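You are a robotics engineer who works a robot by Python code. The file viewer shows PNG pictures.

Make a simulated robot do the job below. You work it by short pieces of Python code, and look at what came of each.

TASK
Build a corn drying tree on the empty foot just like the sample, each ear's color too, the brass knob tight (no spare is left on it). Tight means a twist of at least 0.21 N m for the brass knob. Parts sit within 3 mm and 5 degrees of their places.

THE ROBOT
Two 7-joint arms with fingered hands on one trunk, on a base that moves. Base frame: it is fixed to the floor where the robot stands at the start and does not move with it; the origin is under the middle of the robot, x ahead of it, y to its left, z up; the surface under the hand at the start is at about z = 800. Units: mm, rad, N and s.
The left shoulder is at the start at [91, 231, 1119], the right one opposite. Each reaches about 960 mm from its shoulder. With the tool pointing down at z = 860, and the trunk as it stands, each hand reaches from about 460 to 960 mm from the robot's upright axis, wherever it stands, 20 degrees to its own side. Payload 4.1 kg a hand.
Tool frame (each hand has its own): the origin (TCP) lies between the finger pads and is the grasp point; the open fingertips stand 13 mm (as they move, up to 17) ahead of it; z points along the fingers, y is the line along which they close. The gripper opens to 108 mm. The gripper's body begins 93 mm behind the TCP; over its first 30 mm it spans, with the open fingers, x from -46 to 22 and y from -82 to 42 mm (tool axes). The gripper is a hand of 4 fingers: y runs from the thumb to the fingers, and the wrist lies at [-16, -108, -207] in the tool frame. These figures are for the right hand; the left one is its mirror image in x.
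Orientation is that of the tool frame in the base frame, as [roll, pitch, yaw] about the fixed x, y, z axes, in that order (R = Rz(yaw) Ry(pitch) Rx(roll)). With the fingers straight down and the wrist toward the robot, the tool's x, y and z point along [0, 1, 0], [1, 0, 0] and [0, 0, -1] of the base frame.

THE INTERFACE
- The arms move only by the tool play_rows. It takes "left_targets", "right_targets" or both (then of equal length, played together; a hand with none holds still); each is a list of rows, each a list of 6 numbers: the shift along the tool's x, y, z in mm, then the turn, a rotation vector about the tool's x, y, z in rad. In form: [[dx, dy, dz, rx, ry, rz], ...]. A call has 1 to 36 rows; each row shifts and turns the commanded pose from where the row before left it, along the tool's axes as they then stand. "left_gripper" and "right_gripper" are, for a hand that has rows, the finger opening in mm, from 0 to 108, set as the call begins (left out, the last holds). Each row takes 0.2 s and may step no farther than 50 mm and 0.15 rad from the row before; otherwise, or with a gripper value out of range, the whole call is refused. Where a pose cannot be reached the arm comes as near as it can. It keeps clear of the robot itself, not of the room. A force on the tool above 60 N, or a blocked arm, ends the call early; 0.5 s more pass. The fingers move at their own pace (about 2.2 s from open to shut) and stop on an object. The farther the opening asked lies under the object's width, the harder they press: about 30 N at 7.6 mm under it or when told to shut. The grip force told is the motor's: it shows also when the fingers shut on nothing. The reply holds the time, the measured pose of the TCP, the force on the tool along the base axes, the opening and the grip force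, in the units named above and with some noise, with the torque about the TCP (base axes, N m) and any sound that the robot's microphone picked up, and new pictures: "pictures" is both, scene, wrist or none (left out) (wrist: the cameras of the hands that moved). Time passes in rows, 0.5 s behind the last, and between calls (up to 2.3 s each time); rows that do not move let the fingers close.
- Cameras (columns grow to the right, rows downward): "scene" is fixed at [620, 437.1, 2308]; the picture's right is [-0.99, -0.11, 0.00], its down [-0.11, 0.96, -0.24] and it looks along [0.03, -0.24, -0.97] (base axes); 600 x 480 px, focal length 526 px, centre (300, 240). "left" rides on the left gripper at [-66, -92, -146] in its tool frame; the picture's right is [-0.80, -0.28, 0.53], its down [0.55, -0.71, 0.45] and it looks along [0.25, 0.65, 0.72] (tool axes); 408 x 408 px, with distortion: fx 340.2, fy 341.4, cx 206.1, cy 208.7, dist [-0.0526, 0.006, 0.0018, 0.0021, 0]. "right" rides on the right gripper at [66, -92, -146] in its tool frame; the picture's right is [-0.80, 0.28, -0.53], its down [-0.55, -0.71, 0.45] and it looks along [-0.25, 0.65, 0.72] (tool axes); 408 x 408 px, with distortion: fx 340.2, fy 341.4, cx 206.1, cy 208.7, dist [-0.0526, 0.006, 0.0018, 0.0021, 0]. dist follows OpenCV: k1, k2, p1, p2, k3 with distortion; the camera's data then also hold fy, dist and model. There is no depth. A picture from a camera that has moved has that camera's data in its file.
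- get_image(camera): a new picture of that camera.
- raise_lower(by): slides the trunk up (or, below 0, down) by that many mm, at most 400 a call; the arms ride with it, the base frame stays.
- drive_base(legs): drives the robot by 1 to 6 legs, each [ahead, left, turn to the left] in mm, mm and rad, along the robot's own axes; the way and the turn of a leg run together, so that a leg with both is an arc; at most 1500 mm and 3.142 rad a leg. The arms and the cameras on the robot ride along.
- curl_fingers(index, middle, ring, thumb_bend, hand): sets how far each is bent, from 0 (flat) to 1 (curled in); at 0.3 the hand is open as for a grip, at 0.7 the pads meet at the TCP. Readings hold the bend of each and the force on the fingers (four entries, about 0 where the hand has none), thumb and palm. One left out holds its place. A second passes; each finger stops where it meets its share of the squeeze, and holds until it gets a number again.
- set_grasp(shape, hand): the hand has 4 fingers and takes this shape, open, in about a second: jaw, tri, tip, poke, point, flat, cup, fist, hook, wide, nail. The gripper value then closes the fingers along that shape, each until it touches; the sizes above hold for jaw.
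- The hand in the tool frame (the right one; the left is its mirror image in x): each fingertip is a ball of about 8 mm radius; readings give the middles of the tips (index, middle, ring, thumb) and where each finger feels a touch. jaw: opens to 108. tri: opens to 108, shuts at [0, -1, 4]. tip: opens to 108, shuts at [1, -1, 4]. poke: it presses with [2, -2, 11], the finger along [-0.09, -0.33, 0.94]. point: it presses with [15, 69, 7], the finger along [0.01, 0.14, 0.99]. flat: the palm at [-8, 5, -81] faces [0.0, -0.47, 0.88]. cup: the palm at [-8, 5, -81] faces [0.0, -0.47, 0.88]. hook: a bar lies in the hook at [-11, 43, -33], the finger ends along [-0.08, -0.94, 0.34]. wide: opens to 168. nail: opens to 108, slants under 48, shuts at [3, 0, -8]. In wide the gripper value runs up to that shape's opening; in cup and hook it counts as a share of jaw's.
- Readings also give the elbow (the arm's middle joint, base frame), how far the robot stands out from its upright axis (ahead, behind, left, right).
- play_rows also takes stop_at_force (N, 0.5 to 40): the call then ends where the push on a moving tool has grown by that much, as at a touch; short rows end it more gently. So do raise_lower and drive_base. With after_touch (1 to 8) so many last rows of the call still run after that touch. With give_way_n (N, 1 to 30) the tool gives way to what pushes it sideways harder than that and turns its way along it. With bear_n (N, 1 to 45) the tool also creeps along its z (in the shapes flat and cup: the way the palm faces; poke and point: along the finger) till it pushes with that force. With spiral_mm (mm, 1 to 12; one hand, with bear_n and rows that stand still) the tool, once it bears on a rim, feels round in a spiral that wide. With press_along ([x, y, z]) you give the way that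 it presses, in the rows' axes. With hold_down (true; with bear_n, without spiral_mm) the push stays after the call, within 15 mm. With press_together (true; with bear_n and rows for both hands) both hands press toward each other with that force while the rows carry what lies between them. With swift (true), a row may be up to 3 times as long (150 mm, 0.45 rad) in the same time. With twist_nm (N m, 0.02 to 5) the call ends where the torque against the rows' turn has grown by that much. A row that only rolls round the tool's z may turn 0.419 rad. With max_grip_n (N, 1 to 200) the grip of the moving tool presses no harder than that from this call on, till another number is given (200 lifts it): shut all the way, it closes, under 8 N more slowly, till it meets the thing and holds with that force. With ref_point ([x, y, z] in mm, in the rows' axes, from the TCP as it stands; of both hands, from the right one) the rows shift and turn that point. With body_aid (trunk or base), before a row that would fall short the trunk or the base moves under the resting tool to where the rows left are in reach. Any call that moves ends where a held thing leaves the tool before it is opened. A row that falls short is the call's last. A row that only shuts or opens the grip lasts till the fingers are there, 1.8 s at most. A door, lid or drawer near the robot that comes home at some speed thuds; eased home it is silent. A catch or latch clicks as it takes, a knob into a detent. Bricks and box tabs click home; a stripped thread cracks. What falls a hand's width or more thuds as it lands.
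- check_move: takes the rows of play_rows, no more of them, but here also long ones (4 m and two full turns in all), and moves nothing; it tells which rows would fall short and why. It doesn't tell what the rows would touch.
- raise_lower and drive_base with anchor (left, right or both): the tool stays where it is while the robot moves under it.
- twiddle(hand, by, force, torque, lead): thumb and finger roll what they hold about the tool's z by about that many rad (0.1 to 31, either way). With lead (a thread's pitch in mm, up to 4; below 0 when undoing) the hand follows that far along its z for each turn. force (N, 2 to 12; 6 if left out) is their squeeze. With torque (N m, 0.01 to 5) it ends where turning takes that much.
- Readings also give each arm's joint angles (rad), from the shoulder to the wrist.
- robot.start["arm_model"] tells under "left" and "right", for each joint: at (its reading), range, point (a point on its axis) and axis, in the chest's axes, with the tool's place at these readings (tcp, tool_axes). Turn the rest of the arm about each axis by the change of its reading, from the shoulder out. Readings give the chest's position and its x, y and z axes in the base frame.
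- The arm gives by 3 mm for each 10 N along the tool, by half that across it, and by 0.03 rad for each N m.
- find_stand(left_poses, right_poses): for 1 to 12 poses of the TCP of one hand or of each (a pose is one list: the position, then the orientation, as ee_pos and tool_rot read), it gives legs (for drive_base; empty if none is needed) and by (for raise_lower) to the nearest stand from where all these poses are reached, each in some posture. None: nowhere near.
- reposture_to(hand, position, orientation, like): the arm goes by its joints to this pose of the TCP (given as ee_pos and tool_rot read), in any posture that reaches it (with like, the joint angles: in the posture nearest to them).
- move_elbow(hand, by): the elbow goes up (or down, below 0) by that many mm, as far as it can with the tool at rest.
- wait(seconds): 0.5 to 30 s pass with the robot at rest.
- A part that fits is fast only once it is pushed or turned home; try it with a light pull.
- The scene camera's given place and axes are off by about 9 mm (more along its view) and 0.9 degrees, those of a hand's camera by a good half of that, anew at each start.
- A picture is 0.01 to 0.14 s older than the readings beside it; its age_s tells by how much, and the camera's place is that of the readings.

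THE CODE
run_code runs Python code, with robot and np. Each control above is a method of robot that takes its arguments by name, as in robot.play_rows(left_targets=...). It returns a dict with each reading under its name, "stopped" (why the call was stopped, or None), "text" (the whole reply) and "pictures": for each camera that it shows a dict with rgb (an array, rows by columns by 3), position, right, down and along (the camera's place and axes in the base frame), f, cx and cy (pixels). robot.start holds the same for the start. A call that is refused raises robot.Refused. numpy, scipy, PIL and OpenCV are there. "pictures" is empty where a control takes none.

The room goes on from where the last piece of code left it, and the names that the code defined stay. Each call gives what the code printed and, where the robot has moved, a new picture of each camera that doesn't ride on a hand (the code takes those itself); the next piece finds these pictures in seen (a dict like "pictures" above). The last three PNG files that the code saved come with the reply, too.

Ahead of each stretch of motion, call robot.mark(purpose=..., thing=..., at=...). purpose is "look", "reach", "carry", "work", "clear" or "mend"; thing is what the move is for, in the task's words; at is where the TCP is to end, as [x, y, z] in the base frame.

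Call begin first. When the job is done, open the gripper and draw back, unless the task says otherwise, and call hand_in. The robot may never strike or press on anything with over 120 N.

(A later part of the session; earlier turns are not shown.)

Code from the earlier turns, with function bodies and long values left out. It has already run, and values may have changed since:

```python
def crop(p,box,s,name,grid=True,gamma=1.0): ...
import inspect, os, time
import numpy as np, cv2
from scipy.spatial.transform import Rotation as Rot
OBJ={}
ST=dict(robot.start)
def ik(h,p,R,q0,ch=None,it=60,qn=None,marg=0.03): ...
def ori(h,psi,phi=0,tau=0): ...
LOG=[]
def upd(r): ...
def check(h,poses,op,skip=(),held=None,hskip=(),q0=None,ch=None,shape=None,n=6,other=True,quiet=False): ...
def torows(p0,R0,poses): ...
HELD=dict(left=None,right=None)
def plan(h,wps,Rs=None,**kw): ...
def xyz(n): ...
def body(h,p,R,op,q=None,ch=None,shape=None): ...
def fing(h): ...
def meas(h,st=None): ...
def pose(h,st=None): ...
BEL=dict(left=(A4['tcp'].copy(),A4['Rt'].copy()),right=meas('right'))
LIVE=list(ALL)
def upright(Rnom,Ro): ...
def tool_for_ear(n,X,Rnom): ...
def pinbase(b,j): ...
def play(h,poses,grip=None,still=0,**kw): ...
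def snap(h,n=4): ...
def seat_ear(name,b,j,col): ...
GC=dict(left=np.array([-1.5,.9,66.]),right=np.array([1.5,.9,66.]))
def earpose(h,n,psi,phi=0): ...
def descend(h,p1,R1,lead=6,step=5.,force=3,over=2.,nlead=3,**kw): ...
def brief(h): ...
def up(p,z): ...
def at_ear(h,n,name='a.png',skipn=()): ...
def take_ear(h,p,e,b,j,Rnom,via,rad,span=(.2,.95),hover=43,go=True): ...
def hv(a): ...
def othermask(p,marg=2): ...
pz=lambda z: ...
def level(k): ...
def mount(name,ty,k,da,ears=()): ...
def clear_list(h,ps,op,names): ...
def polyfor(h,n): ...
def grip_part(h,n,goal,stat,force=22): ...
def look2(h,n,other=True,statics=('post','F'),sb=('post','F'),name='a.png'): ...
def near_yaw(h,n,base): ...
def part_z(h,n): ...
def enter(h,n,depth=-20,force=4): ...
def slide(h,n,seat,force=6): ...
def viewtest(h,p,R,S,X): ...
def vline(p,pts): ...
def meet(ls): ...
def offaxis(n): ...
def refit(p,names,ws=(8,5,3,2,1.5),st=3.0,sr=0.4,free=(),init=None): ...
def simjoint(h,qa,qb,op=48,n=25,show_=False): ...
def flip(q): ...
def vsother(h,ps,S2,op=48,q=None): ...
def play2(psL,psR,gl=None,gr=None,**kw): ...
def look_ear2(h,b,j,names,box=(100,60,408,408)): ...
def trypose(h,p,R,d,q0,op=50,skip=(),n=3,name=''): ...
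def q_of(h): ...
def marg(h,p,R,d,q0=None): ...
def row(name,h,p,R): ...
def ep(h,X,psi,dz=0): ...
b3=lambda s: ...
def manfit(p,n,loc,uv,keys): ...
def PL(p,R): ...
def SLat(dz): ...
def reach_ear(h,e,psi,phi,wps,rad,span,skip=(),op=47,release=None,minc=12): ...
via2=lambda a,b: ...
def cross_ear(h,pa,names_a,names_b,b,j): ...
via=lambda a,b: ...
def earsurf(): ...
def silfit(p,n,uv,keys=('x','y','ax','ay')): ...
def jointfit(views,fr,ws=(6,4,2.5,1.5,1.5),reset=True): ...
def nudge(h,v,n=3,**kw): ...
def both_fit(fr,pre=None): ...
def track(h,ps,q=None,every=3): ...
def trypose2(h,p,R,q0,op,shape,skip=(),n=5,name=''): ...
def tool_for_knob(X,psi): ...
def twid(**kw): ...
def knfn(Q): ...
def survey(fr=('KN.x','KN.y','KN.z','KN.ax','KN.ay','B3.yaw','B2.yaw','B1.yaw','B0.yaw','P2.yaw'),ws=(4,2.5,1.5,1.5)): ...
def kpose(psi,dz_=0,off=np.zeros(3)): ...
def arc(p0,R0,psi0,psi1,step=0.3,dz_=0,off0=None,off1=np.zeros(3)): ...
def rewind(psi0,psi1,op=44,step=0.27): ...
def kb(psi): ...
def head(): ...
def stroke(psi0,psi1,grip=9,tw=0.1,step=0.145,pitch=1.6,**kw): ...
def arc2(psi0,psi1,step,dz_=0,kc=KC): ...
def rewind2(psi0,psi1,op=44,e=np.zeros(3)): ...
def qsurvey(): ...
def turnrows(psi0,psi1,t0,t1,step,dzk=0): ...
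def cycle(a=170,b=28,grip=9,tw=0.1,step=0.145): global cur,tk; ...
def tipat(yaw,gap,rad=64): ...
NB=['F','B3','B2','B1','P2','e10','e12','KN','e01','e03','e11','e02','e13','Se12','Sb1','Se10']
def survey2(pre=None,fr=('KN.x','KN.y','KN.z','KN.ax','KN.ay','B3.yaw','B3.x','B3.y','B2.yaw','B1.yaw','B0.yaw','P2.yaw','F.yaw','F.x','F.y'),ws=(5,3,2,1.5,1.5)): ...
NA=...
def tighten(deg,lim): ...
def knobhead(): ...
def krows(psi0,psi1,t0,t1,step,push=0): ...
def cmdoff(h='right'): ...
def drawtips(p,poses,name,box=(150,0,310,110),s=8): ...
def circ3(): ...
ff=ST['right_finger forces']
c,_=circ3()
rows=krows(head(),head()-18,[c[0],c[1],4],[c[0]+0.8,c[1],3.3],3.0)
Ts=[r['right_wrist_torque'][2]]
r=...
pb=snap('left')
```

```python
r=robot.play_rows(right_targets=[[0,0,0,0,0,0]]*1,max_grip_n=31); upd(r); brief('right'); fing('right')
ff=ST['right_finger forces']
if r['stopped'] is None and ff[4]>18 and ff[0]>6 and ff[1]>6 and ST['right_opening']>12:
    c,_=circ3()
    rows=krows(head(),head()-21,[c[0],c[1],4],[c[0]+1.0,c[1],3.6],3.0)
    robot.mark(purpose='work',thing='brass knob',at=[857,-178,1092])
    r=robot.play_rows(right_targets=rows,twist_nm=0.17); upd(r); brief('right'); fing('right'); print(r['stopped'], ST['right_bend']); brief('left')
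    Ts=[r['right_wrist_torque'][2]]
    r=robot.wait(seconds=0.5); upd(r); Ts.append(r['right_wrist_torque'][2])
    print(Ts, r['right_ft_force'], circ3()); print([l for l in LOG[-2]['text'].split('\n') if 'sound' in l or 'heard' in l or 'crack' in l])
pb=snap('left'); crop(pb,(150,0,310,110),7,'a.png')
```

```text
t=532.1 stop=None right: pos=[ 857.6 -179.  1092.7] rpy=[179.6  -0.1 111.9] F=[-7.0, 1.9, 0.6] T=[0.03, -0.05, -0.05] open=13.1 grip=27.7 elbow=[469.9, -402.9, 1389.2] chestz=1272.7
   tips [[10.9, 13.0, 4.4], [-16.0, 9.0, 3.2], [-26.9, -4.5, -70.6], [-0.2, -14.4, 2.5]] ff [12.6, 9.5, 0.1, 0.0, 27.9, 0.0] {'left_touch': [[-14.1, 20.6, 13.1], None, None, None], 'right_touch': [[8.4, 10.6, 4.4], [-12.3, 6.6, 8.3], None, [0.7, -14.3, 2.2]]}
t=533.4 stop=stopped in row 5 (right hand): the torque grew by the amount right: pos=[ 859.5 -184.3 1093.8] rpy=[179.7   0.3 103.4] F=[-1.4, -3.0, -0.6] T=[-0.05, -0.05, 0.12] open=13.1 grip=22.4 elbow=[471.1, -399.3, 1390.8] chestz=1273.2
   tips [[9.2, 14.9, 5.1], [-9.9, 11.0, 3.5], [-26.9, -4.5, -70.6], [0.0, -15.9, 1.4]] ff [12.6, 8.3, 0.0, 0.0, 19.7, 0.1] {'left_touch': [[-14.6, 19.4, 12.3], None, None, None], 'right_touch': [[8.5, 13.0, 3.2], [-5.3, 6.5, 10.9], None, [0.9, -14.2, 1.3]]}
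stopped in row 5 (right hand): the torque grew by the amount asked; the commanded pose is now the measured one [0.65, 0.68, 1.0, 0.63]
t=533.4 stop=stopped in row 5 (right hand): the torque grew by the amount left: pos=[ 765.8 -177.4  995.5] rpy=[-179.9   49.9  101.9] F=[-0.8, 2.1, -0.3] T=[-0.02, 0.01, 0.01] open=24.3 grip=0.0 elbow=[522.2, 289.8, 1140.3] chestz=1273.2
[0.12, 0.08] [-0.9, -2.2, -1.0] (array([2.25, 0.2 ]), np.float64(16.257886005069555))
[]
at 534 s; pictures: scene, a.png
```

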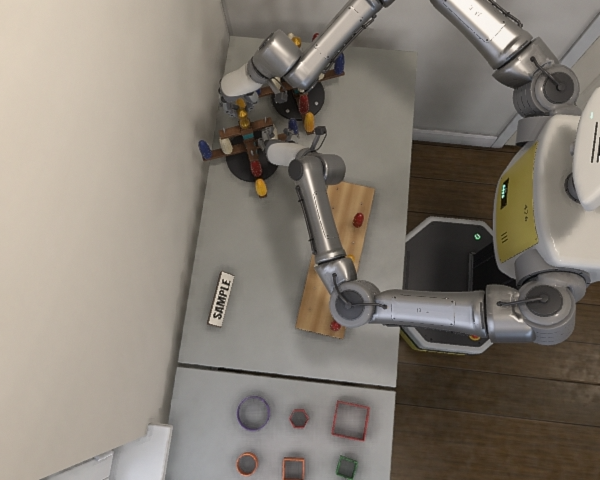

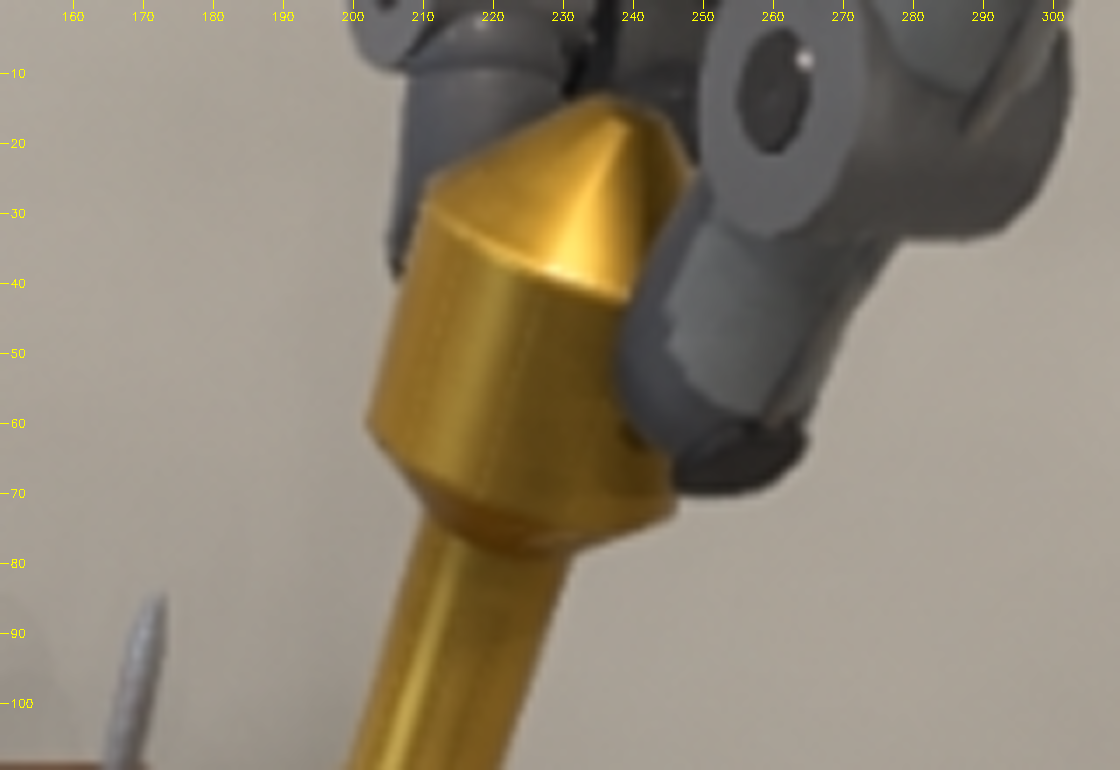

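```python
def rows_to(h,p1,R1,n,lead=0):
    p0,R0_=meas(h); p0=p0+cmdoff(h)*0
    rv=Rot.from_matrix(R0_.T@R1).as_rotvec(); out=[[0.]*6]*lead; pp,Rp_=p0,R0_
    for i in range(1,n+1):
        s_=i/n; pi=p0+(np.array(p1)-p0)*s_; Ri=R0_@Rot.from_rotvec(rv*s_).as_matrix()
        out.append([float(x) for x in np.r_[Rp_.T@(pi-pp),Rot.from_matrix(Rp_.T@Ri).as_rotvec()]]); pp,Rp_=pi,Ri
    return out
print(cmdoff())
rows=rows_to('right',np.array([857.2,-179.4,1090.4])-cmdoff(),ori('right',165,0,0),8,lead=3)
robot.mark(purpose='mend',thing='brass knob',at=[857,-179,1090])
r=robot.play_rows(right_targets=rows,right_gripper=40,max_grip_n=18); upd(r); brief('right'); fing('right'); brief('left'); fing('left'); print(cmdoff())
pm,Rm_=meas('right'); BEL['right']=(pm+kb(head()),Rm_)
pa,pb=survey2(None)
drawtips(pb,[(BEL['right']),(pm+kb(head()),Rm_)],'a.png')
```

```text
[-1.09  0.92  0.  ]
t=537.8 stop=None right: pos=[ 858.4 -179.9 1091.4] rpy=[179.9  -0.3 165. ] F=[0.4, 0.0, 0.0] T=[0.01, -0.01, 0.0] open=42.4 grip=0.0 elbow=[503.3, -364.3, 1327.5] chestz=1272.2
   tips [[9.5, 28.1, 3.9], [-10.2, 27.4, 3.6], [-26.7, -7.0, -60.1], [-1.6, -29.4, 2.3]] ff [0.0, 0.0, 0.0, 0.1, 0.0, 0.0] {'left_touch': [[-12.9, 19.9, 12.4], None, None, None]}
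t=537.8 stop=None left: pos=[ 765.6 -177.8  994.8] rpy=[-179.9   49.9  101.8] F=[-0.7, 0.2, -0.6] T=[-0.02, 0.0, -0.01] open=25.3 grip=0.0 elbow=[525.4, 289.3, 1142.1] chestz=1272.2
   tips [[-8.7, 20.8, 4.1], [9.8, 20.1, 4.5], [26.6, -7.7, -58.8], [0.9, -21.2, 2.8]] ff [0.4, 0.0, 0.0, 0.0, 0.0, 0.0] {'left_touch': [[-12.9, 19.9, 12.4], None, None, None]}
[-0.94  0.72 -1.7 ]
i195: tx=-0.16(0.32) ty=1.76(0.24) tz=-3.99(0.27) rx=-0.49(0.05) ry=-0.04(0.05) rz=0.22(0.09)
i196: tx=-0.98(0.28) ty=0.00(0.19) tz=0.62(0.11) rx=0.10(0.03) ry=0.07(0.03) rz=0.03(0.08)
KN: x=-0.29(0.15) y=-0.17(0.10) z=0.52(0.10) ax=-0.16(0.09) ay=-0.61(0.14)
B3: yaw=0.41(0.55) x=0.28(0.10) y=0.00(0.08)
B2: yaw=-0.78(0.55)
B1: yaw=-0.95(0.55)
B0: yaw=-1.00(0.55)
F: yaw=21.37(0.54) x=855.03(0.28) y=-179.81(0.12)
rms 0.52 997
knob head in tool [ 3.11 -2.59  1.13] | abs yaws [np.float64(-1.04), np.float64(-0.99), np.float64(-0.82), np.float64(0.38)]
at 538 s; pictures: scene, b.png, a.png
```

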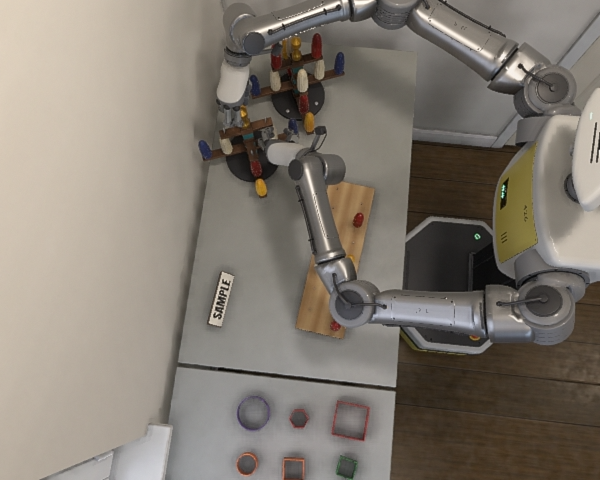

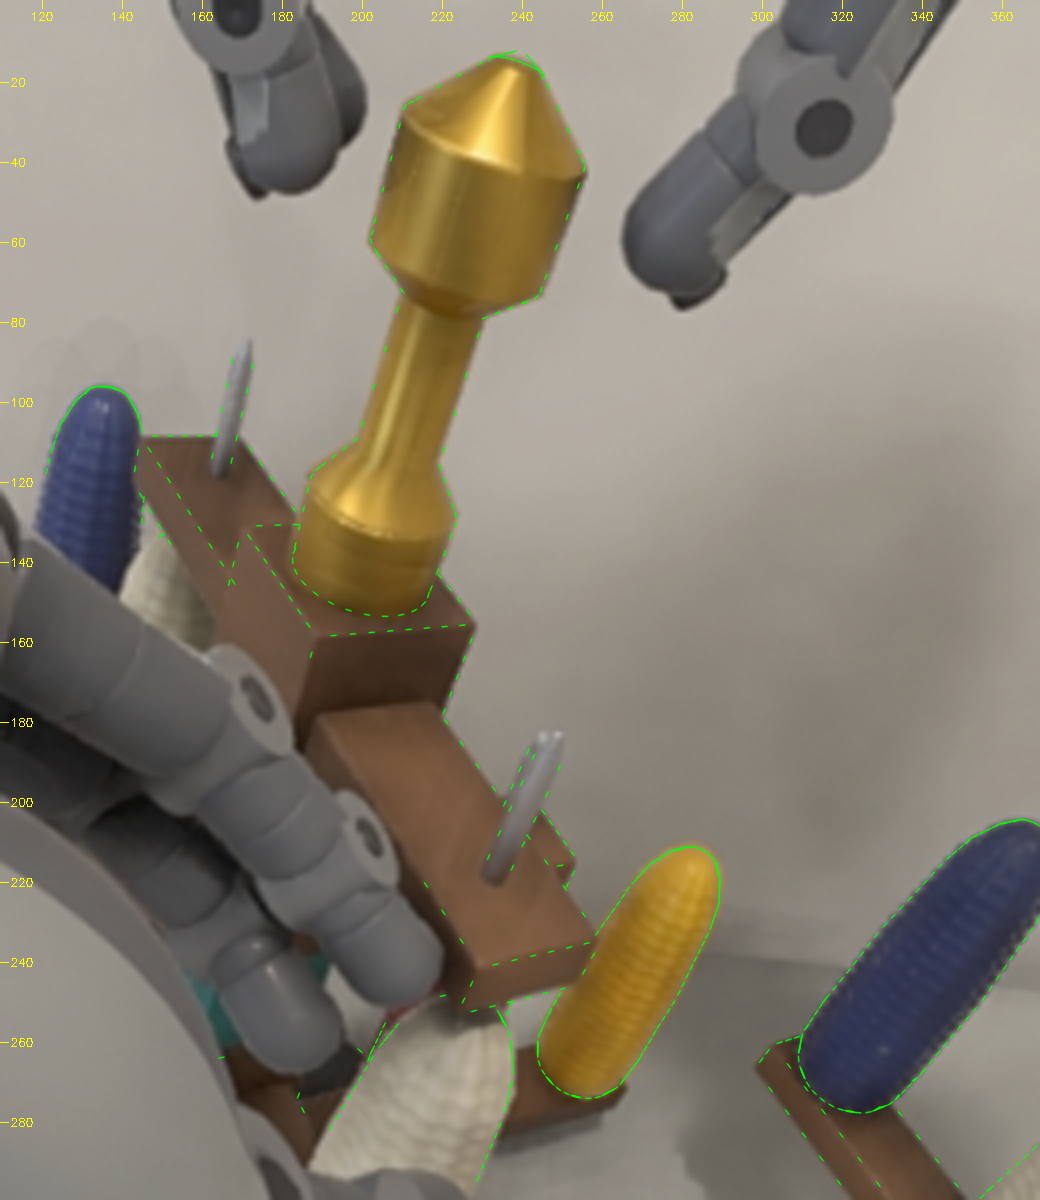

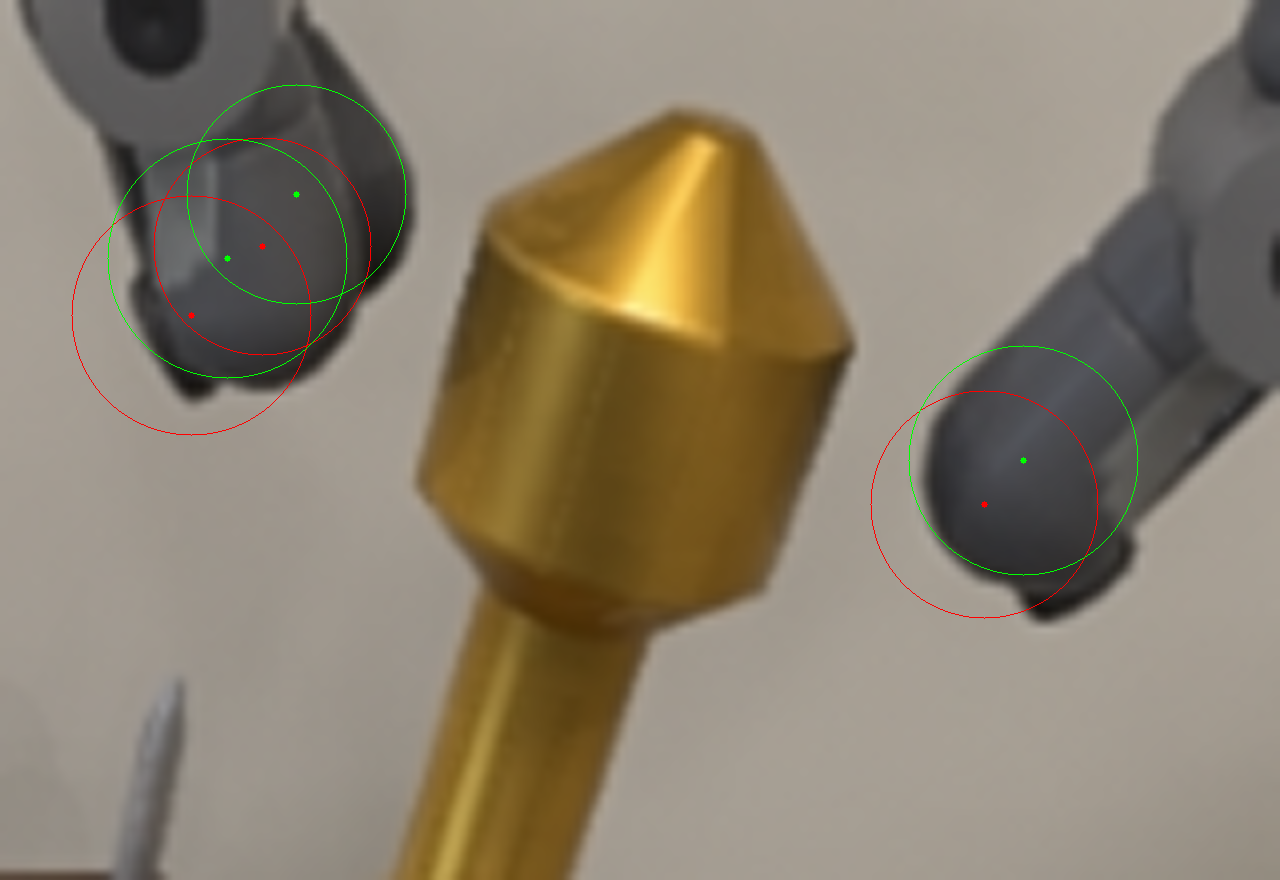

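```python
robot.mark(purpose='work',thing='brass knob',at=[857,-178,1090])
def okgrip(th):
    ff=ST['right_finger forces']; return ST['stopped'] is None and ff[4]>th and ff[0]>4 and ff[1]>4 and ST['right_opening']>15
r=robot.play_rows(right_targets=[[0,0,0,0,0,0]]*6,right_gripper=7,max_grip_n=18); upd(r); brief('right'); fing('right')
if okgrip(9):
    r=robot.play_rows(right_targets=[[0,0,0,0,0,0]]*2,max_grip_n=29); upd(r); brief('right'); fing('right')
    if okgrip(16):
        c,_=circ3(); print(c)
        rows=krows(head(),head()-42,[c[0],c[1],4],[c[0]+1.0,c[1]+0.3,3.0],4.2)
        r=robot.play_rows(right_targets=rows,twist_nm=0.38); upd(r); brief('right'); fing('right'); print(r['stopped'], ST['right_bend']); brief('left'); print(circ3())
pb=snap('left'); crop(pb,(150,0,310,110),7,'a.png')
```

```text
t=539.9 stop=None right: pos=[ 859.2 -177.8 1090.6] rpy=[180.   -0.3 165. ] F=[0.0, 1.8, -0.6] T=[0.07, 0.02, -0.04] open=18.1 grip=18.0 elbow=[506.2, -361.4, 1325.9] chestz=1272.2
   tips [[10.1, 17.0, 5.2], [-9.8, 16.6, 3.7], [-26.8, -4.4, -70.1], [-0.4, -18.4, 2.2]] ff [10.3, 6.7, 0.1, 0.0, 16.3, 0.0] {'right_touch': [[7.6, 13.0, 4.4], [-7.5, 11.1, 3.9], None, [-1.7, -14.1, 3.1]]}
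t=540.8 stop=None right: pos=[ 858.4 -179.4 1090.8] rpy=[179.9  -0.1 164.6] F=[2.0, -1.2, 0.1] T=[0.03, -0.1, -0.19] open=14.9 grip=29.1 elbow=[506.1, -364.5, 1326.0] chestz=1272.2
   tips [[12.4, 15.7, 4.9], [-8.7, 15.9, 3.6], [-26.8, -5.1, -70.9], [-1.0, -18.2, 2.7]] ff [14.2, 15.6, 0.0, 0.0, 28.0, 0.1] {'right_touch': [[8.6, 11.5, 4.6], [-6.0, 11.7, 6.8], None, [-0.9, -13.4, 3.0]]}
at 541 s; pictures: scene, a.png
```

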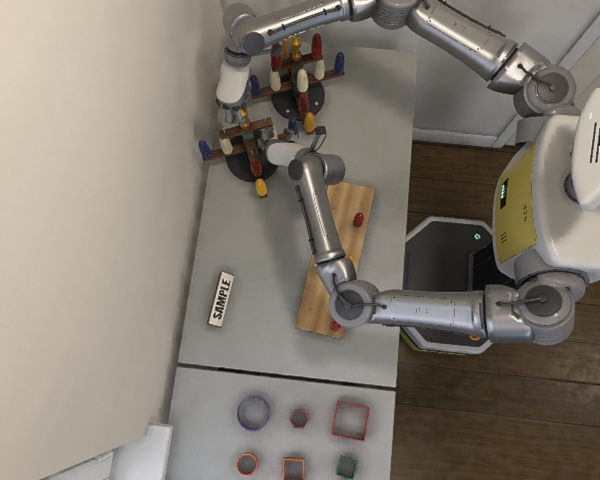

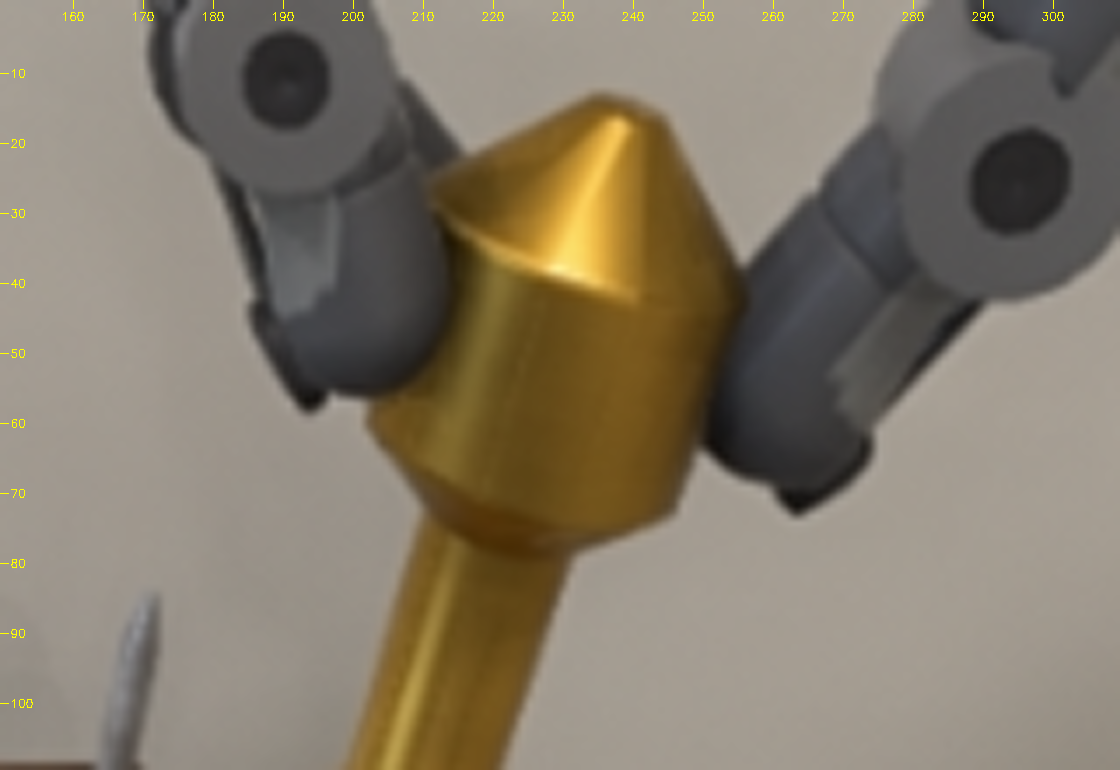

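```python
c,_=circ3(); print(c)
rows=krows(head(),head()-42,[c[0],c[1],4],[c[0]+0.6,c[1]+0.3,3.0],4.2)
robot.mark(purpose='work',thing='brass knob',at=[858,-178,1090])
r=robot.play_rows(right_targets=rows,twist_nm=0.58); upd(r); brief('right'); fing('right'); print(r['stopped'], ST['right_bend']); brief('left'); print(circ3())
print([l for l in r['text'].split('\n') if 'sound' in l or 'heard' in l or 'crack' in l])
pb=snap('left'); crop(pb,(150,0,310,110),7,'a.png')
```

```text
[1.7  0.33]
t=544.0 stop=None right: pos=[ 857.9 -180.1 1089.7] rpy=[179.8   0.1 123.5] F=[4.1, -5.0, 1.6] T=[0.01, -0.03, 0.44] open=14.3 grip=28.8 elbow=[471.4, -403.3, 1385.9] chestz=1272.1
   tips [[11.8, 15.7, 4.4], [-8.7, 15.9, 3.6], [-26.8, -5.1, -70.9], [-1.0, -18.2, 2.7]] ff [19.2, 14.0, 0.0, 0.0, 29.3, 0.0] {'left_touch': [[-12.8, 19.8, 12.5], None, None, None], 'right_touch': [[9.9, 12.2, 4.3], [-5.0, 12.1, 5.5], None, [0.5, -13.8, 3.1]]}
None [0.63, 0.64, 1.0, 0.62]
t=544.0 stop=None left: pos=[ 765.7 -177.3  995. ] rpy=[-179.9   49.9  101.8] F=[-0.6, 3.0, -0.5] T=[-0.01, -0.03, 0.07] open=25.2 grip=0.1 elbow=[525.4, 289.3, 1142.1] chestz=1272.1
(array([1.4 , 0.26]), np.float64(18.616074080762356))
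[]
at 544 s; pictures: scene, a.png
```

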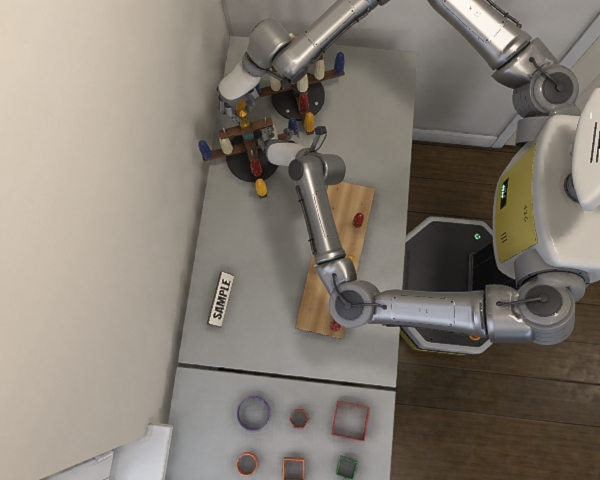

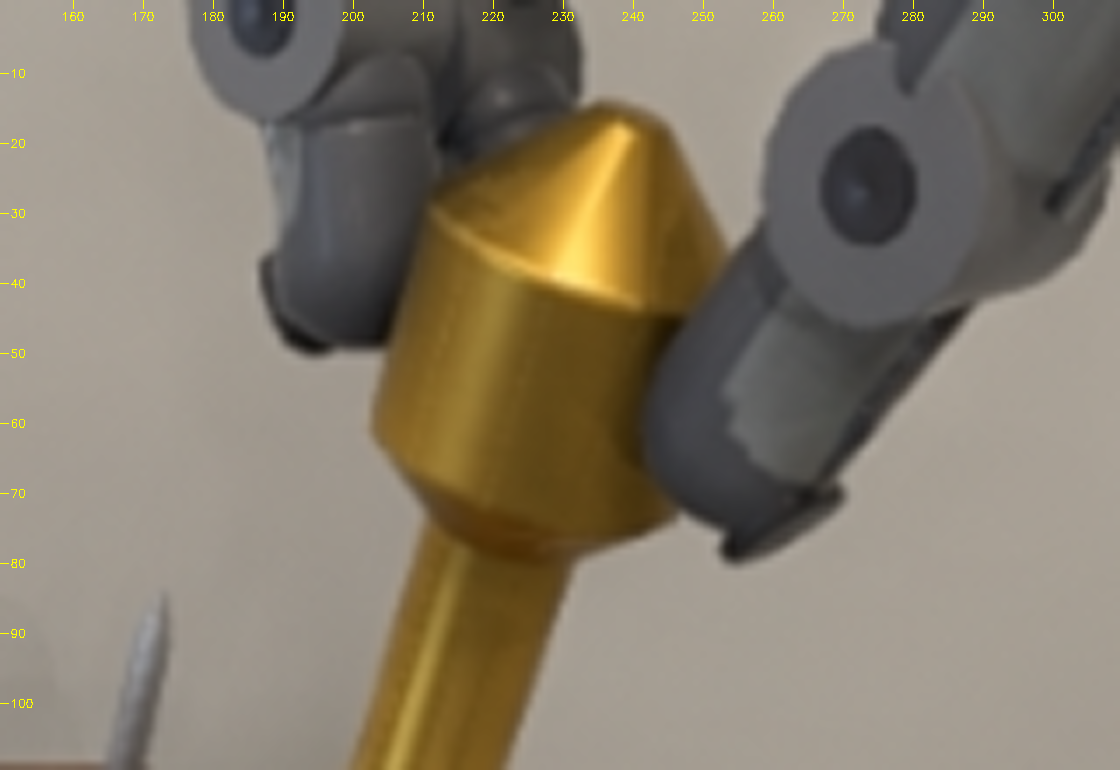

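```python
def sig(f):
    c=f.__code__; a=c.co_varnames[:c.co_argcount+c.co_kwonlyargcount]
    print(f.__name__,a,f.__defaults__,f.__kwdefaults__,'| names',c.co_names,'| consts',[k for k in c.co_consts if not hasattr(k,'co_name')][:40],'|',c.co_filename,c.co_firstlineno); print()
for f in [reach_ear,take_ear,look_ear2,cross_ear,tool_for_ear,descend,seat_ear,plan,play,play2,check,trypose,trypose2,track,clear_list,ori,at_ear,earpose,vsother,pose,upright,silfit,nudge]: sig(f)
import linecache; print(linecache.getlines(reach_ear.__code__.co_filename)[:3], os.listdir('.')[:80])
print(LIVE, NA, NB, HELD, GC)
```

```text
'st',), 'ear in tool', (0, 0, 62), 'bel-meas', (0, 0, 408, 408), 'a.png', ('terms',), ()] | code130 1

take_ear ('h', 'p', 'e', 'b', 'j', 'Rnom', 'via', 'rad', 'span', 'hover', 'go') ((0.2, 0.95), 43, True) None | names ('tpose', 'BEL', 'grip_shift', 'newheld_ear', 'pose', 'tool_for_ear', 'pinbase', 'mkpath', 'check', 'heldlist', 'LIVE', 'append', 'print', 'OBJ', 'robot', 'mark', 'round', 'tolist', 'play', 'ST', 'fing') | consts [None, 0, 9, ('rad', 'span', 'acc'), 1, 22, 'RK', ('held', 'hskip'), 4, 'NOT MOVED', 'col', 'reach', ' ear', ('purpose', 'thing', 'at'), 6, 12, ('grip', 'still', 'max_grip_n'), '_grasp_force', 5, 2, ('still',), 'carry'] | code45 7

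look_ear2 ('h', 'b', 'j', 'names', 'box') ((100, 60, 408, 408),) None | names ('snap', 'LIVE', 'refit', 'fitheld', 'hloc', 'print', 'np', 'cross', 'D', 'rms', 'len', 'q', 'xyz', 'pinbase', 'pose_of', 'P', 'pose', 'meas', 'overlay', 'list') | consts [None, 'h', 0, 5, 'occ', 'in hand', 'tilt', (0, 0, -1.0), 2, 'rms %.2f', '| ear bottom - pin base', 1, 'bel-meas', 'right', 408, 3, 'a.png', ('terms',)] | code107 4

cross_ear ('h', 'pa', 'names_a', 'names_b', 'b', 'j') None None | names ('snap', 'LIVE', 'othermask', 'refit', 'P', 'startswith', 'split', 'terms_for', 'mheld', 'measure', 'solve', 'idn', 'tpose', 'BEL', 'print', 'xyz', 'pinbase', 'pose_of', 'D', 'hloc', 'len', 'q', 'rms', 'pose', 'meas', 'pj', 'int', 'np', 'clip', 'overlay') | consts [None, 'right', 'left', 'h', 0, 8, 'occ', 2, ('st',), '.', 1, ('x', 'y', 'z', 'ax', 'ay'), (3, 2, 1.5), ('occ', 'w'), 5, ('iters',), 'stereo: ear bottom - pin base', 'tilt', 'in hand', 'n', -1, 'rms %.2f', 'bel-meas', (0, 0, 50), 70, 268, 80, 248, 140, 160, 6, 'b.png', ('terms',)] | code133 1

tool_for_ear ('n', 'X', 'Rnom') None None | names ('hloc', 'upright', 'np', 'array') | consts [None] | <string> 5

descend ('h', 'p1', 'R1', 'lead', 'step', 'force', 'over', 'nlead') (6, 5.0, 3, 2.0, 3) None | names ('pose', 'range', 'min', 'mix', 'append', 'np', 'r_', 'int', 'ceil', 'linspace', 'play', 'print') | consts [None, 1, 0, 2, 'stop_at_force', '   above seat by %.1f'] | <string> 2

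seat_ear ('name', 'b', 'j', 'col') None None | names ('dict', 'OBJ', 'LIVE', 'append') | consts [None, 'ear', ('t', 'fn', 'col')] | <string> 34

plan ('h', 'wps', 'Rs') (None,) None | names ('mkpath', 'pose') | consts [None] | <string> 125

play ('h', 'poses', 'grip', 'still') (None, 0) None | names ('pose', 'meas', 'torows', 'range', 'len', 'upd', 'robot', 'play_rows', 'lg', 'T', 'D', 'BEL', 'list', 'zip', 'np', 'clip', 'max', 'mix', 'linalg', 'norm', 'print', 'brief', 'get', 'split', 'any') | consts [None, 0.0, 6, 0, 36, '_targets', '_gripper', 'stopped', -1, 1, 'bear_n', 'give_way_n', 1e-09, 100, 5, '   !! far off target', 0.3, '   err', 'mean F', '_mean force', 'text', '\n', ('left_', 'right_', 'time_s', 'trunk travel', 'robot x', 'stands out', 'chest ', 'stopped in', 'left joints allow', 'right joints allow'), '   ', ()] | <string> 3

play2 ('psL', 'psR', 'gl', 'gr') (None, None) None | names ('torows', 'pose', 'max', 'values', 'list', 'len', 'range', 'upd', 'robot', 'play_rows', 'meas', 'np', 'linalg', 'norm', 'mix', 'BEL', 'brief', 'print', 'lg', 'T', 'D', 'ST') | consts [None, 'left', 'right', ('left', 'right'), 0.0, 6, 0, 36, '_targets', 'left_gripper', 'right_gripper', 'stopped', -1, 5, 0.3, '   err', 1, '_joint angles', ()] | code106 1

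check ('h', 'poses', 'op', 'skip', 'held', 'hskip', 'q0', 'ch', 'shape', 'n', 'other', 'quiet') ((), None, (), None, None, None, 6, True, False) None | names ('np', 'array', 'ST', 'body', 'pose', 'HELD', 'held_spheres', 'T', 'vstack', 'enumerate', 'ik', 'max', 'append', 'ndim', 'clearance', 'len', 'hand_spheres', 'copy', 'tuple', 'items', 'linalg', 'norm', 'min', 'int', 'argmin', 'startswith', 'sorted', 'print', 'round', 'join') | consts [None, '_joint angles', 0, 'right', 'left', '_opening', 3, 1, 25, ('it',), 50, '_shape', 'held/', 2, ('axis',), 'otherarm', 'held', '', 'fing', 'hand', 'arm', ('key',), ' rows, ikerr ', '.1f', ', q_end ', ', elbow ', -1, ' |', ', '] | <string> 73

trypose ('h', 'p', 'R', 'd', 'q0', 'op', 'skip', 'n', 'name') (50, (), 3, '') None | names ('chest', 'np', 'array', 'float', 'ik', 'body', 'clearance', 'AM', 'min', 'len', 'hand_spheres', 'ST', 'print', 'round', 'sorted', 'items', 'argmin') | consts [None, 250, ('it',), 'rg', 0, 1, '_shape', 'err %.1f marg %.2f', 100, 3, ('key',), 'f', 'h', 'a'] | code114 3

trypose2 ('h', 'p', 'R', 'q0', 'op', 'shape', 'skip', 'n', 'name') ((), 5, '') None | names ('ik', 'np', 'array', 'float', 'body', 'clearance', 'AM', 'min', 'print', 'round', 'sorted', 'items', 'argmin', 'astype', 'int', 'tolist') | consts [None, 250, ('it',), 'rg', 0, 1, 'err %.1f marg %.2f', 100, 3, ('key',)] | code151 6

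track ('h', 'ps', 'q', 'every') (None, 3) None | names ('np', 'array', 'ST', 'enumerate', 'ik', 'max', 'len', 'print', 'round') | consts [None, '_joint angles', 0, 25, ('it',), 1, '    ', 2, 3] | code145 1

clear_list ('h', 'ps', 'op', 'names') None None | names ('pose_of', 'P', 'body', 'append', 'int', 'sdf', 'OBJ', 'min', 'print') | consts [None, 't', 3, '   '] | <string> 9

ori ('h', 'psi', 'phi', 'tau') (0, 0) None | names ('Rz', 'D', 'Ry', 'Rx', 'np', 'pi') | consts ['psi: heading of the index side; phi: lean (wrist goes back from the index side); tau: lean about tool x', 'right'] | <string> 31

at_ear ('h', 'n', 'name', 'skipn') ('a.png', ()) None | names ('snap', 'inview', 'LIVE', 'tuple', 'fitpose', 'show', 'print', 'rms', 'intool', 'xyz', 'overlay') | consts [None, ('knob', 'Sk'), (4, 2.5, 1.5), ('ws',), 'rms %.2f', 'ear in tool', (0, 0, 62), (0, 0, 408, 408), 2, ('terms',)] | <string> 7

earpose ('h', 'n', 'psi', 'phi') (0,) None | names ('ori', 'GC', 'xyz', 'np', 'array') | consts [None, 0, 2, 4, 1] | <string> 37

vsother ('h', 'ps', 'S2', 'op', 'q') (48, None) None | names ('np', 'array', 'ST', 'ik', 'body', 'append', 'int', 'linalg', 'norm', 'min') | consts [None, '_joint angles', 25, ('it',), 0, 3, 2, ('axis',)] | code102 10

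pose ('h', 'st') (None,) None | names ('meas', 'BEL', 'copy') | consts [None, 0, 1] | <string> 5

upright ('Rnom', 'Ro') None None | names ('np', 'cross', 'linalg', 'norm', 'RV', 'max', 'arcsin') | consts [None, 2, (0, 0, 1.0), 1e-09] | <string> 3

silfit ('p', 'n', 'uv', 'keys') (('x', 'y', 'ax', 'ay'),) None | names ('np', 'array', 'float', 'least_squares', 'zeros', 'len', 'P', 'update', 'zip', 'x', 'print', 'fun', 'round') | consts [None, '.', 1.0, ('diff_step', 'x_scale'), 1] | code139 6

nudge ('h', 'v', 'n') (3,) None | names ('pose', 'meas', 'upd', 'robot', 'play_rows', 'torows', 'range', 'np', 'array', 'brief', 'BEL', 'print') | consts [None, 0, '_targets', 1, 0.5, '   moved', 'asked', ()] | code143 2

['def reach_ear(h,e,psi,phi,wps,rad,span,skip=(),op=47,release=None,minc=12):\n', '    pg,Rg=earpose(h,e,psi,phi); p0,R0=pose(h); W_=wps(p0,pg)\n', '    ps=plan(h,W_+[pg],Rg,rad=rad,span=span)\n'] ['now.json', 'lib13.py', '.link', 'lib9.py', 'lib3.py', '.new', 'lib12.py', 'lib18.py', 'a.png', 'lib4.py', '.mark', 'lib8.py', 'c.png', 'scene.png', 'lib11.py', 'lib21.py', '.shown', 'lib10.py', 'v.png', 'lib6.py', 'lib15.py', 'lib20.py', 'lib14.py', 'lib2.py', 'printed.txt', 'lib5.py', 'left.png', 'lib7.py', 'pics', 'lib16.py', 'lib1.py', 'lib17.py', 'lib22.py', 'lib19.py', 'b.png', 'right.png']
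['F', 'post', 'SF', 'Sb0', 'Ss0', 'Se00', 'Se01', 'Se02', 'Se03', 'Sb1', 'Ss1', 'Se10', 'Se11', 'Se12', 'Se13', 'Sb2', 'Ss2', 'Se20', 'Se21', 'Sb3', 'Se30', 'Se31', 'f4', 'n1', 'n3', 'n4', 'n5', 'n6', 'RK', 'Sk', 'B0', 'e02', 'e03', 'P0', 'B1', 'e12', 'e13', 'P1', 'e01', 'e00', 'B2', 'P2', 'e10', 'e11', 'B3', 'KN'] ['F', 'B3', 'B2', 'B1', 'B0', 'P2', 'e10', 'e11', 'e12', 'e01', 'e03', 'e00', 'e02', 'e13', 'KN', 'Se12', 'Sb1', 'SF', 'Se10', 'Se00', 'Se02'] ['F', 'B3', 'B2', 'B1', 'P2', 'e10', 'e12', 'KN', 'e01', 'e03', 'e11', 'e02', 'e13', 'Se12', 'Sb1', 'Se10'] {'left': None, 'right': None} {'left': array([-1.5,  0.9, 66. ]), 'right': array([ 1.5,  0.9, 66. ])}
at 544 s; pictures: none, as the robot has not moved
```

```python
HELD['right']=None
for b,j in (('B2',0),('B2',1),('B3',0),('B3',1)): print(b,j,pinbase(b,j))
print({e:(xyz(e).round(),OBJ[e]['col']) for e in('f4','n1','n3','n4','n5','n6')})
print({e:OBJ[e].get('col') for e in LIVE if e.startswith('Se') or e.startswith('e')})
def at_pin(h,b,j,psi,phi=0,dz_=0):
    R=ori(h,psi,phi); g=GC[h]; return pinbase(b,j)+[0,0,g[2]-4+dz_]-R@np.array([g[0],g[1],4]),R
qR=np.array(ST['right_joint angles']); qL=np.array(ST['left_joint angles']); print(qR,qL)
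L0_=list(LIVE)
for psi in (-60,-69,-80,-95): trypose2('left',*at_pin('left','B2',0,psi),qL,46,'tri',name='L B2,0 %d'%psi)
seat_ear('e20','B2',0,'white')
for psi in (80,95,110): trypose2('right',*at_pin('right','B2',1,psi),qR,46,'tri',name='R B2,1 %d'%psi)
seat_ear('e21','B2',1,'white')
for psi,phi in ((30,0),(38,0),(45,-3),(52,-3),(60,-3)): trypose2('right',*at_pin('right','B3',0,psi,phi),qR,46,'tri',name='R B3,0 %d'%psi)
seat_ear('e30','B3',0,'red')
for psi in (20,30,38,50): trypose2('right',*at_pin('right','B3',1,psi),qR,46,'tri',name='R B3,1 %d'%psi)
for psi in (-160,-145,-130,-115,-20,0,20): trypose2('left',*at_pin('left','B3',1,psi),qL,46,'tri',name='L B3,1 %d'%psi)
LIVE[:]=L0_
```

```text
B2 0 [ 834.72 -125.58  946.11]
B2 1 [ 875.46 -234.08  946.11]
B3 0 [ 909.13 -158.31 1004.11]
B3 1 [ 801.5  -201.31 1004.11]
{'f4': (array([619., 154., 814.]), 'white'), 'n1': (array([520.,   9., 814.]), 'red'), 'n3': (array([536., 132., 814.]), 'yellow'), 'n4': (array([544., 193., 814.]), 'blue'), 'n5': (array([552., 254., 814.]), 'white'), 'n6': (array([559., 316., 814.]), 'red')}
{'Se00': None, 'Se01': None, 'Se02': None, 'Se03': None, 'Se10': None, 'Se11': None, 'Se12': None, 'Se13': None, 'Se20': None, 'Se21': None, 'Se30': None, 'Se31': None, 'e02': 'yellow', 'e03': 'yellow', 'e12': 'blue', 'e13': 'blue', 'e01': 'red', 'e00': 'red', 'e10': 'white', 'e11': 'white'}
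[ 1.66  1.04 -1.75  1.55  1.68 -0.61  0.28] [ 1.16  0.27 -1.06  1.37 -2.72  0.87 -1.18]
L B2,0 -60 err 0.1 marg 0.03 [ 1.7 -0.3 -0.9  0.1 -2.5  1.3 -1.9] [ 477.   48. 1283.] [('KN', 21, [-6, -8, -98]), ('B3', 33, [-9, 31, 4]), ('B2', 35, [-9, 31, 4]), ('P2', 39, [-9, 31, 4]), ('post', 46, [-9, 31, 4])]
L B2,0 -69 err 0.0 marg 0.31 [ 1.6 -0.1 -1.2  0.4 -2.3  1.3 -1.9] [ 514.  107. 1271.] [('KN', 21, [-6, 3, -92]), ('B3', 29, [-10, 31, 4]), ('P2', 35, [-10, 31, 4]), ('B2', 35, [-10, 31, 4]), ('post', 41, [-10, 31, 4])]
L B2,0 -80 err 0.0 marg 0.40 [ 1.6  0.  -1.2  0.6 -2.2  1.2 -2. ] [ 530.  143. 1271.] [('KN', 20, [-6, 13, -86]), ('B3', 23, [-10, 31, 4]), ('P2', 29, [-10, 31, 4]), ('post', 35, [-10, 31, 4]), ('B2', 35, [-10, 31, 4])]
L B2,0 -95 err 0.0 marg 0.50 [ 1.6  0.1 -1.3  0.7 -2.1  1.1 -2.2] [ 541.  177. 1272.] [('B3', 15, [-10, 37, -1]), ('KN', 16, [-6, 24, -80]), ('P2', 22, [-10, 31, 4]), ('post', 27, [-10, 31, 4]), ('B2', 35, [-10, 31, 4])]
R B2,1 80 err 0.0 marg 0.67 [ 1.6  1.  -1.9  1.6  1.  -0.8  1.5] [ 488. -396. 1350.] [('KN', 16, [2, -28, -92]), ('B3', 22, [-2, -36, -11]), ('P2', 31, [-2, -31, 3]), ('post', 34, [-2, -36, -11]), ('B2', 35, [9, 31, 4])]
R B2,1 95 err 0.0 marg 0.64 [ 1.6  1.  -1.9  1.6  1.1 -0.6  1.1] [ 481. -405. 1354.] [('KN', 21, [6, -8, -98]), ('B3', 31, [-2, -36, -11]), ('B2', 35, [9, 31, 4]), ('P2', 38, [-2, -31, 3]), ('post', 44, [-2, -36, -11])]
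R B2,1 110 err 0.0 marg 0.68 [ 1.6  1.  -1.9  1.5  1.4 -0.5  0.6] [ 479. -408. 1353.] [('KN', 22, [6, 3, -92]), ('B3', 29, [10, 31, 4]), ('P2', 35, [10, 31, 4]), ('B2', 35, [10, 31, 4]), ('post', 41, [10, 31, 4])]
R B3,0 30 err 0.1 marg 0.59 [ 1.7  0.6 -1.8  1.1  1.4 -1.4  2. ] [ 548. -239. 1356.] [('KN', 14, [-28, 9, -32]), ('B3', 35, [9, 31, 4]), ('wallx', 49, [11, 53, -32]), ('e20', 49, [-2, -31, 3]), ('e21', 51, [-10, 31, 4])]
R B3,0 38 err 0.0 marg 0.67 [ 1.7  0.6 -1.9  1.2  1.3 -1.3  1.9] [ 543. -258. 1363.] [('KN', 17, [-28, 9, -32]), ('B3', 35, [10, 31, 4]), ('wallx', 44, [11, 53, -32]), ('e20', 47, [-2, -31, 3]), ('post', 52, [-2, -31, 3])]
R B3,0 45 err 0.0 marg 0.68 [ 1.7  0.6 -1.9  1.2  1.3 -1.3  1.8] [ 542. -259. 1368.] [('KN', 22, [-28, 9, -32]), ('B3', 35, [10, 31, 4]), ('wallx', 38, [11, 53, -32]), ('e20', 45, [-2, -31, 3]), ('post', 49, [-2, -31, 3])]
R B3,0 52 err 0.0 marg 0.68 [ 1.7  0.7 -1.9  1.3  1.3 -1.2  1.7] [ 538. -274. 1372.] [('KN', 24, [-28, 5, -38]), ('B3', 35, [9, 31, 4]), ('wallx', 35, [11, 53, -32]), ('e20', 44, [-2, -31, 3]), ('post', 46, [-2, -31, 3])]
R B3,0 60 err 0.0 marg 0.67 [ 1.7  0.7 -1.9  1.4  1.3 -1.1  1.7] [ 533. -290. 1376.] [('KN', 21, [-2, -36, -11]), ('wallx', 32, [11, 53, -32]), ('B3', 35, [9, 31, 4]), ('post', 42, [-2, -31, 3]), ('e20', 44, [-2, -31, 3])]
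R B3,1 20 err 0.0 marg 0.41 [ 1.7  0.8 -1.8  1.7  1.3 -1.6  2.4] [ 515. -333. 1384.] [('B3', 35, [9, 31, 4]), ('KN', 39, [9, 31, 4]), ('e21', 50, [9, 31, 4]), ('post', 56, [9, 31, 4]), ('e20', 59, [-2, -31, 3])]
R B3,1 30 err 0.0 marg 0.50 [ 1.7  0.9 -1.8  1.7  1.3 -1.5  2.3] [ 506. -349. 1389.] [('KN', 34, [9, 31, 4]), ('B3', 35, [9, 31, 4]), ('e21', 46, [10, 37, -1]), ('post', 51, [9, 31, 4]), ('e20', 64, [-2, -31, 3])]
R B3,1 38 err 0.0 marg 0.57 [ 1.7  0.9 -1.8  1.8  1.2 -1.4  2.2] [ 498. -363. 1392.] [('KN', 30, [10, 31, 4]), ('B3', 35, [10, 31, 4]), ('e21', 43, [10, 43, -5]), ('post', 47, [10, 31, 4]), ('e20', 68, [-2, -31, 3])]
R B3,1 50 err 0.0 marg 0.66 [ 1.7  1.  -1.8  1.9  1.1 -1.3  2. ] [ 486. -382. 1394.] [('KN', 23, [10, 37, -1]), ('B3', 35, [9, 31, 4]), ('e21', 41, [9, 43, -5]), ('post', 42, [9, 31, 4]), ('P2', 70, [9, 31, 4])]
L B3,1 -160 err 394.2 marg 0.03 [ 1.6  0.6 -1.3  0.9 -1.7  0.8 -3. ] [ 545.  369. 1327.] [('KN', 10, [28, 9, -32]), ('B3', 35, [-10, 31, 4]), ('e21', 47, [10, 31, 4]), ('e20', 53, [2, -31, 3]), ('post', 53, [10, 31, 4])]
L B3,1 -145 err 107.8 marg 0.03 [ 1.7  0.2 -1.4  0.7 -1.6  0.8 -3. ] [ 551.  218. 1318.] [('KN', 6, [28, 16, -31]), ('B3', 35, [-10, 31, 4]), ('e21', 42, [10, 43, -5]), ('post', 46, [10, 31, 4]), ('e20', 60, [2, -31, 3])]
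L B3,1 -130 err 0.1 marg 0.06 [ 1.6  0.1 -1.3  0.6 -1.7  0.9 -2.9] [ 536.  157. 1291.] [('KN', 1, [28, 31, -29]), ('B3', 35, [-10, 31, 4]), ('post', 40, [10, 31, 4]), ('e21', 40, [10, 43, -5]), ('e30', 58, [28, 34, -33])]
L B3,1 -115 err 0.0 marg 0.44 [ 1.7  0.  -1.2  0.6 -1.9  1.  -2.6] [ 532.  145. 1299.] [('KN', -4, [28, 31, -29]), ('post', 34, [10, 31, 4]), ('B3', 35, [-9, 31, 4]), ('e21', 42, [-10, 43, -5]), ('e30', 54, [28, 34, -33])]
L B3,1 -20 err 130.0 marg 0.03 [ 1.8 -0.4 -0.7  0.1 -2.8  1.8 -1.3] [ 451.   17. 1295.] [('KN', 13, [-10, 49, -18]), ('B3', 35, [-10, 31, 4]), ('post', 37, [-10, 31, 4]), ('e20', 42, [-9, 43, -5]), ('e30', 62, [-11, 51, -25])]
L B3,1 0 err 146.8 marg 0.03 [ 1.7 -0.4 -0.6  0.1 -2.8  1.8 -1. ] [ 454.   21. 1286.] [('KN', 26, [-9, 31, 4]), ('B3', 35, [-9, 31, 4]), ('e20', 43, [-9, 43, -5]), ('post', 45, [-9, 31, 4]), ('e21', 69, [2, -31, 3])]
L B3,1 20 err 162.4 marg 0.03 [ 1.7 -0.4 -0.5  0.1 -2.8  1.8 -0.7] [ 458.   25. 1283.] [('B3', 35, [-10, 31, 4]), ('KN', 37, [-10, 31, 4]), ('e20', 50, [-10, 37, -1]), ('post', 54, [-10, 31, 4]), ('e21', 59, [2, -31, 3])]
at 544 s; pictures: none, as the robot has not moved
```

```python
BEL['right']=(meas('right')[0]+kb(head()),meas('right')[1])
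pL,RL=pose('left'); pR,RR=pose('right')
robot.mark(purpose='clear',thing='brass knob',at=np.round(pR).tolist())
play2([(pL+hv(111.4)*d_+[0,0,d_*0.25],RL) for d_ in (2,7,12)],[(pR,RR)]*3,gr=46)
fing('right'); fing('left')
pL,RL=pose('left'); pR,RR=pose('right')
pg,Rg=earpose('left','n5',-97)
psL=plan('left',[pL+hv(111.4)*45+[0,0,30],np.array([660,60,1060.]),up(pg,1010),pg],Rg,rad=[40,90,70],span=(0.12,0.7))
RWAIT=(np.array([865,-300,1165.]),ori('right',100))
psR=plan('right',[up(pR,1160),RWAIT[0]],RWAIT[1],rad=35,span=(0.3,1))
_,w1,me1=check('right',psR,46,skip=('KN',)); clear_list('right',psR,46,['KN'])
_,w2,me2=check('left',psL,47,skip=('n5','B3')); clear_list('left',psL,47,['n5','B3'])
print(robot.check_move(left_targets=torows(pL,RL,psL)[:36])['text'][:200])
SRW,_=body('right',*RWAIT,46,_ if False else ik('right',*RWAIT,np.array(ST['right_joint angles']),None,it=100)[0])
for dz_ in (0,45,100):
    pp,Rp_=at_pin('left','B2',0,-82,0,dz_); q_=ik('left',pp,Rp_,np.array(ST['left_joint angles']),None,it=200)[0]; S_,_n=body('left',pp,Rp_,46,q_)
    print(dz_,(np.linalg.norm(S_[:,None,:3]-SRW[None,:,:3],axis=2)-S_[:,None,3]-SRW[None,:,3]).min())
```

```text
t=545.5 stop=None left: pos=[ 762.4 -165.6  999. ] rpy=[-179.9   49.9  101.8] F=[-0.6, 1.2, -0.1] T=[-0.01, 0.0, -0.03] open=25.3 grip=0.1 elbow=[525.6, 300.2, 1140.2] chestz=1273.1
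   err [ 1.61  2.93 -0.2 ] [-0.16 -0.18 -0.08] [1.154, 0.295, -1.056, 1.417, -2.716, 0.888, -1.175]
t=545.5 stop=None right: pos=[ 856.7 -179.5 1090.1] rpy=[179.9  -0.1 123.5] F=[0.1, 0.0, 0.4] T=[0.01, 0.02, 0.0] open=31.6 grip=0.1 elbow=[471.4, -403.3, 1385.9] chestz=1273.1
   err [-0.54  1.48  1.21] [0.08 0.19 0.06] [1.662, 1.045, -1.745, 1.553, 1.679, -0.613, 0.279]
   tips [[10.8, 24.1, 4.4], [-8.5, 25.6, 4.3], [-26.9, -7.0, -68.0], [-2.6, -25.9, 2.8]] ff [0.0, 0.1, 0.1, 0.1, 0.1, 0.0] {}
   tips [[-8.7, 20.8, 4.1], [9.8, 20.1, 4.5], [26.6, -7.7, -58.8], [0.9, -21.2, 2.8]] ff [0.1, 0.0, 0.0, 0.0, 0.0, 0.0] {}
9 rows, ikerr 0.1, q_end [ 1.8  1.2 -1.8  1.5  1.6 -0.7  0.6], elbow [ 431. -435. 1425.] | B3:53@0fing, post:55@0fing, otherarm:73@0fing, wallx:73@8fing, wally:158@8arm, B1:168@0fing
    KN [8, 13, 31, 48, 60, 77, 94, 107, 112]
19 rows, ikerr 0.1, q_end [ 1.   1.2 -1.4  2.3 -2.6  1.2 -1.7], elbow [ 397.  589. 1228.] | n6:18@18fing, B2:33@0fing, e11:34@0fing, P2:35@0fing, KN:36@0fing, post:38@0fing
    n5 [309, 304, 295, 283, 279, 273, 265, 252, 224, 192, 160, 131, 107, 84, 54, 24, 13, 10, 10]
    B3 [17, 33, 60, 96, 132, 169, 205, 238, 270, 303, 338, 371, 406, 438, 457, 461, 463, 465, 466]
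every row is in reach
left fingertips at the last pose, as now bent (base frame): [[572.0, 245.0, 872.0], [574.0, 264.0, 872.0], [548.0, 284.0, 936.0], [533.0, 260.0, 873.0]]
0 100.66124739649925
45 75.85516710429316
100 27.67345037383211
at 546 s; pictures: scene
```

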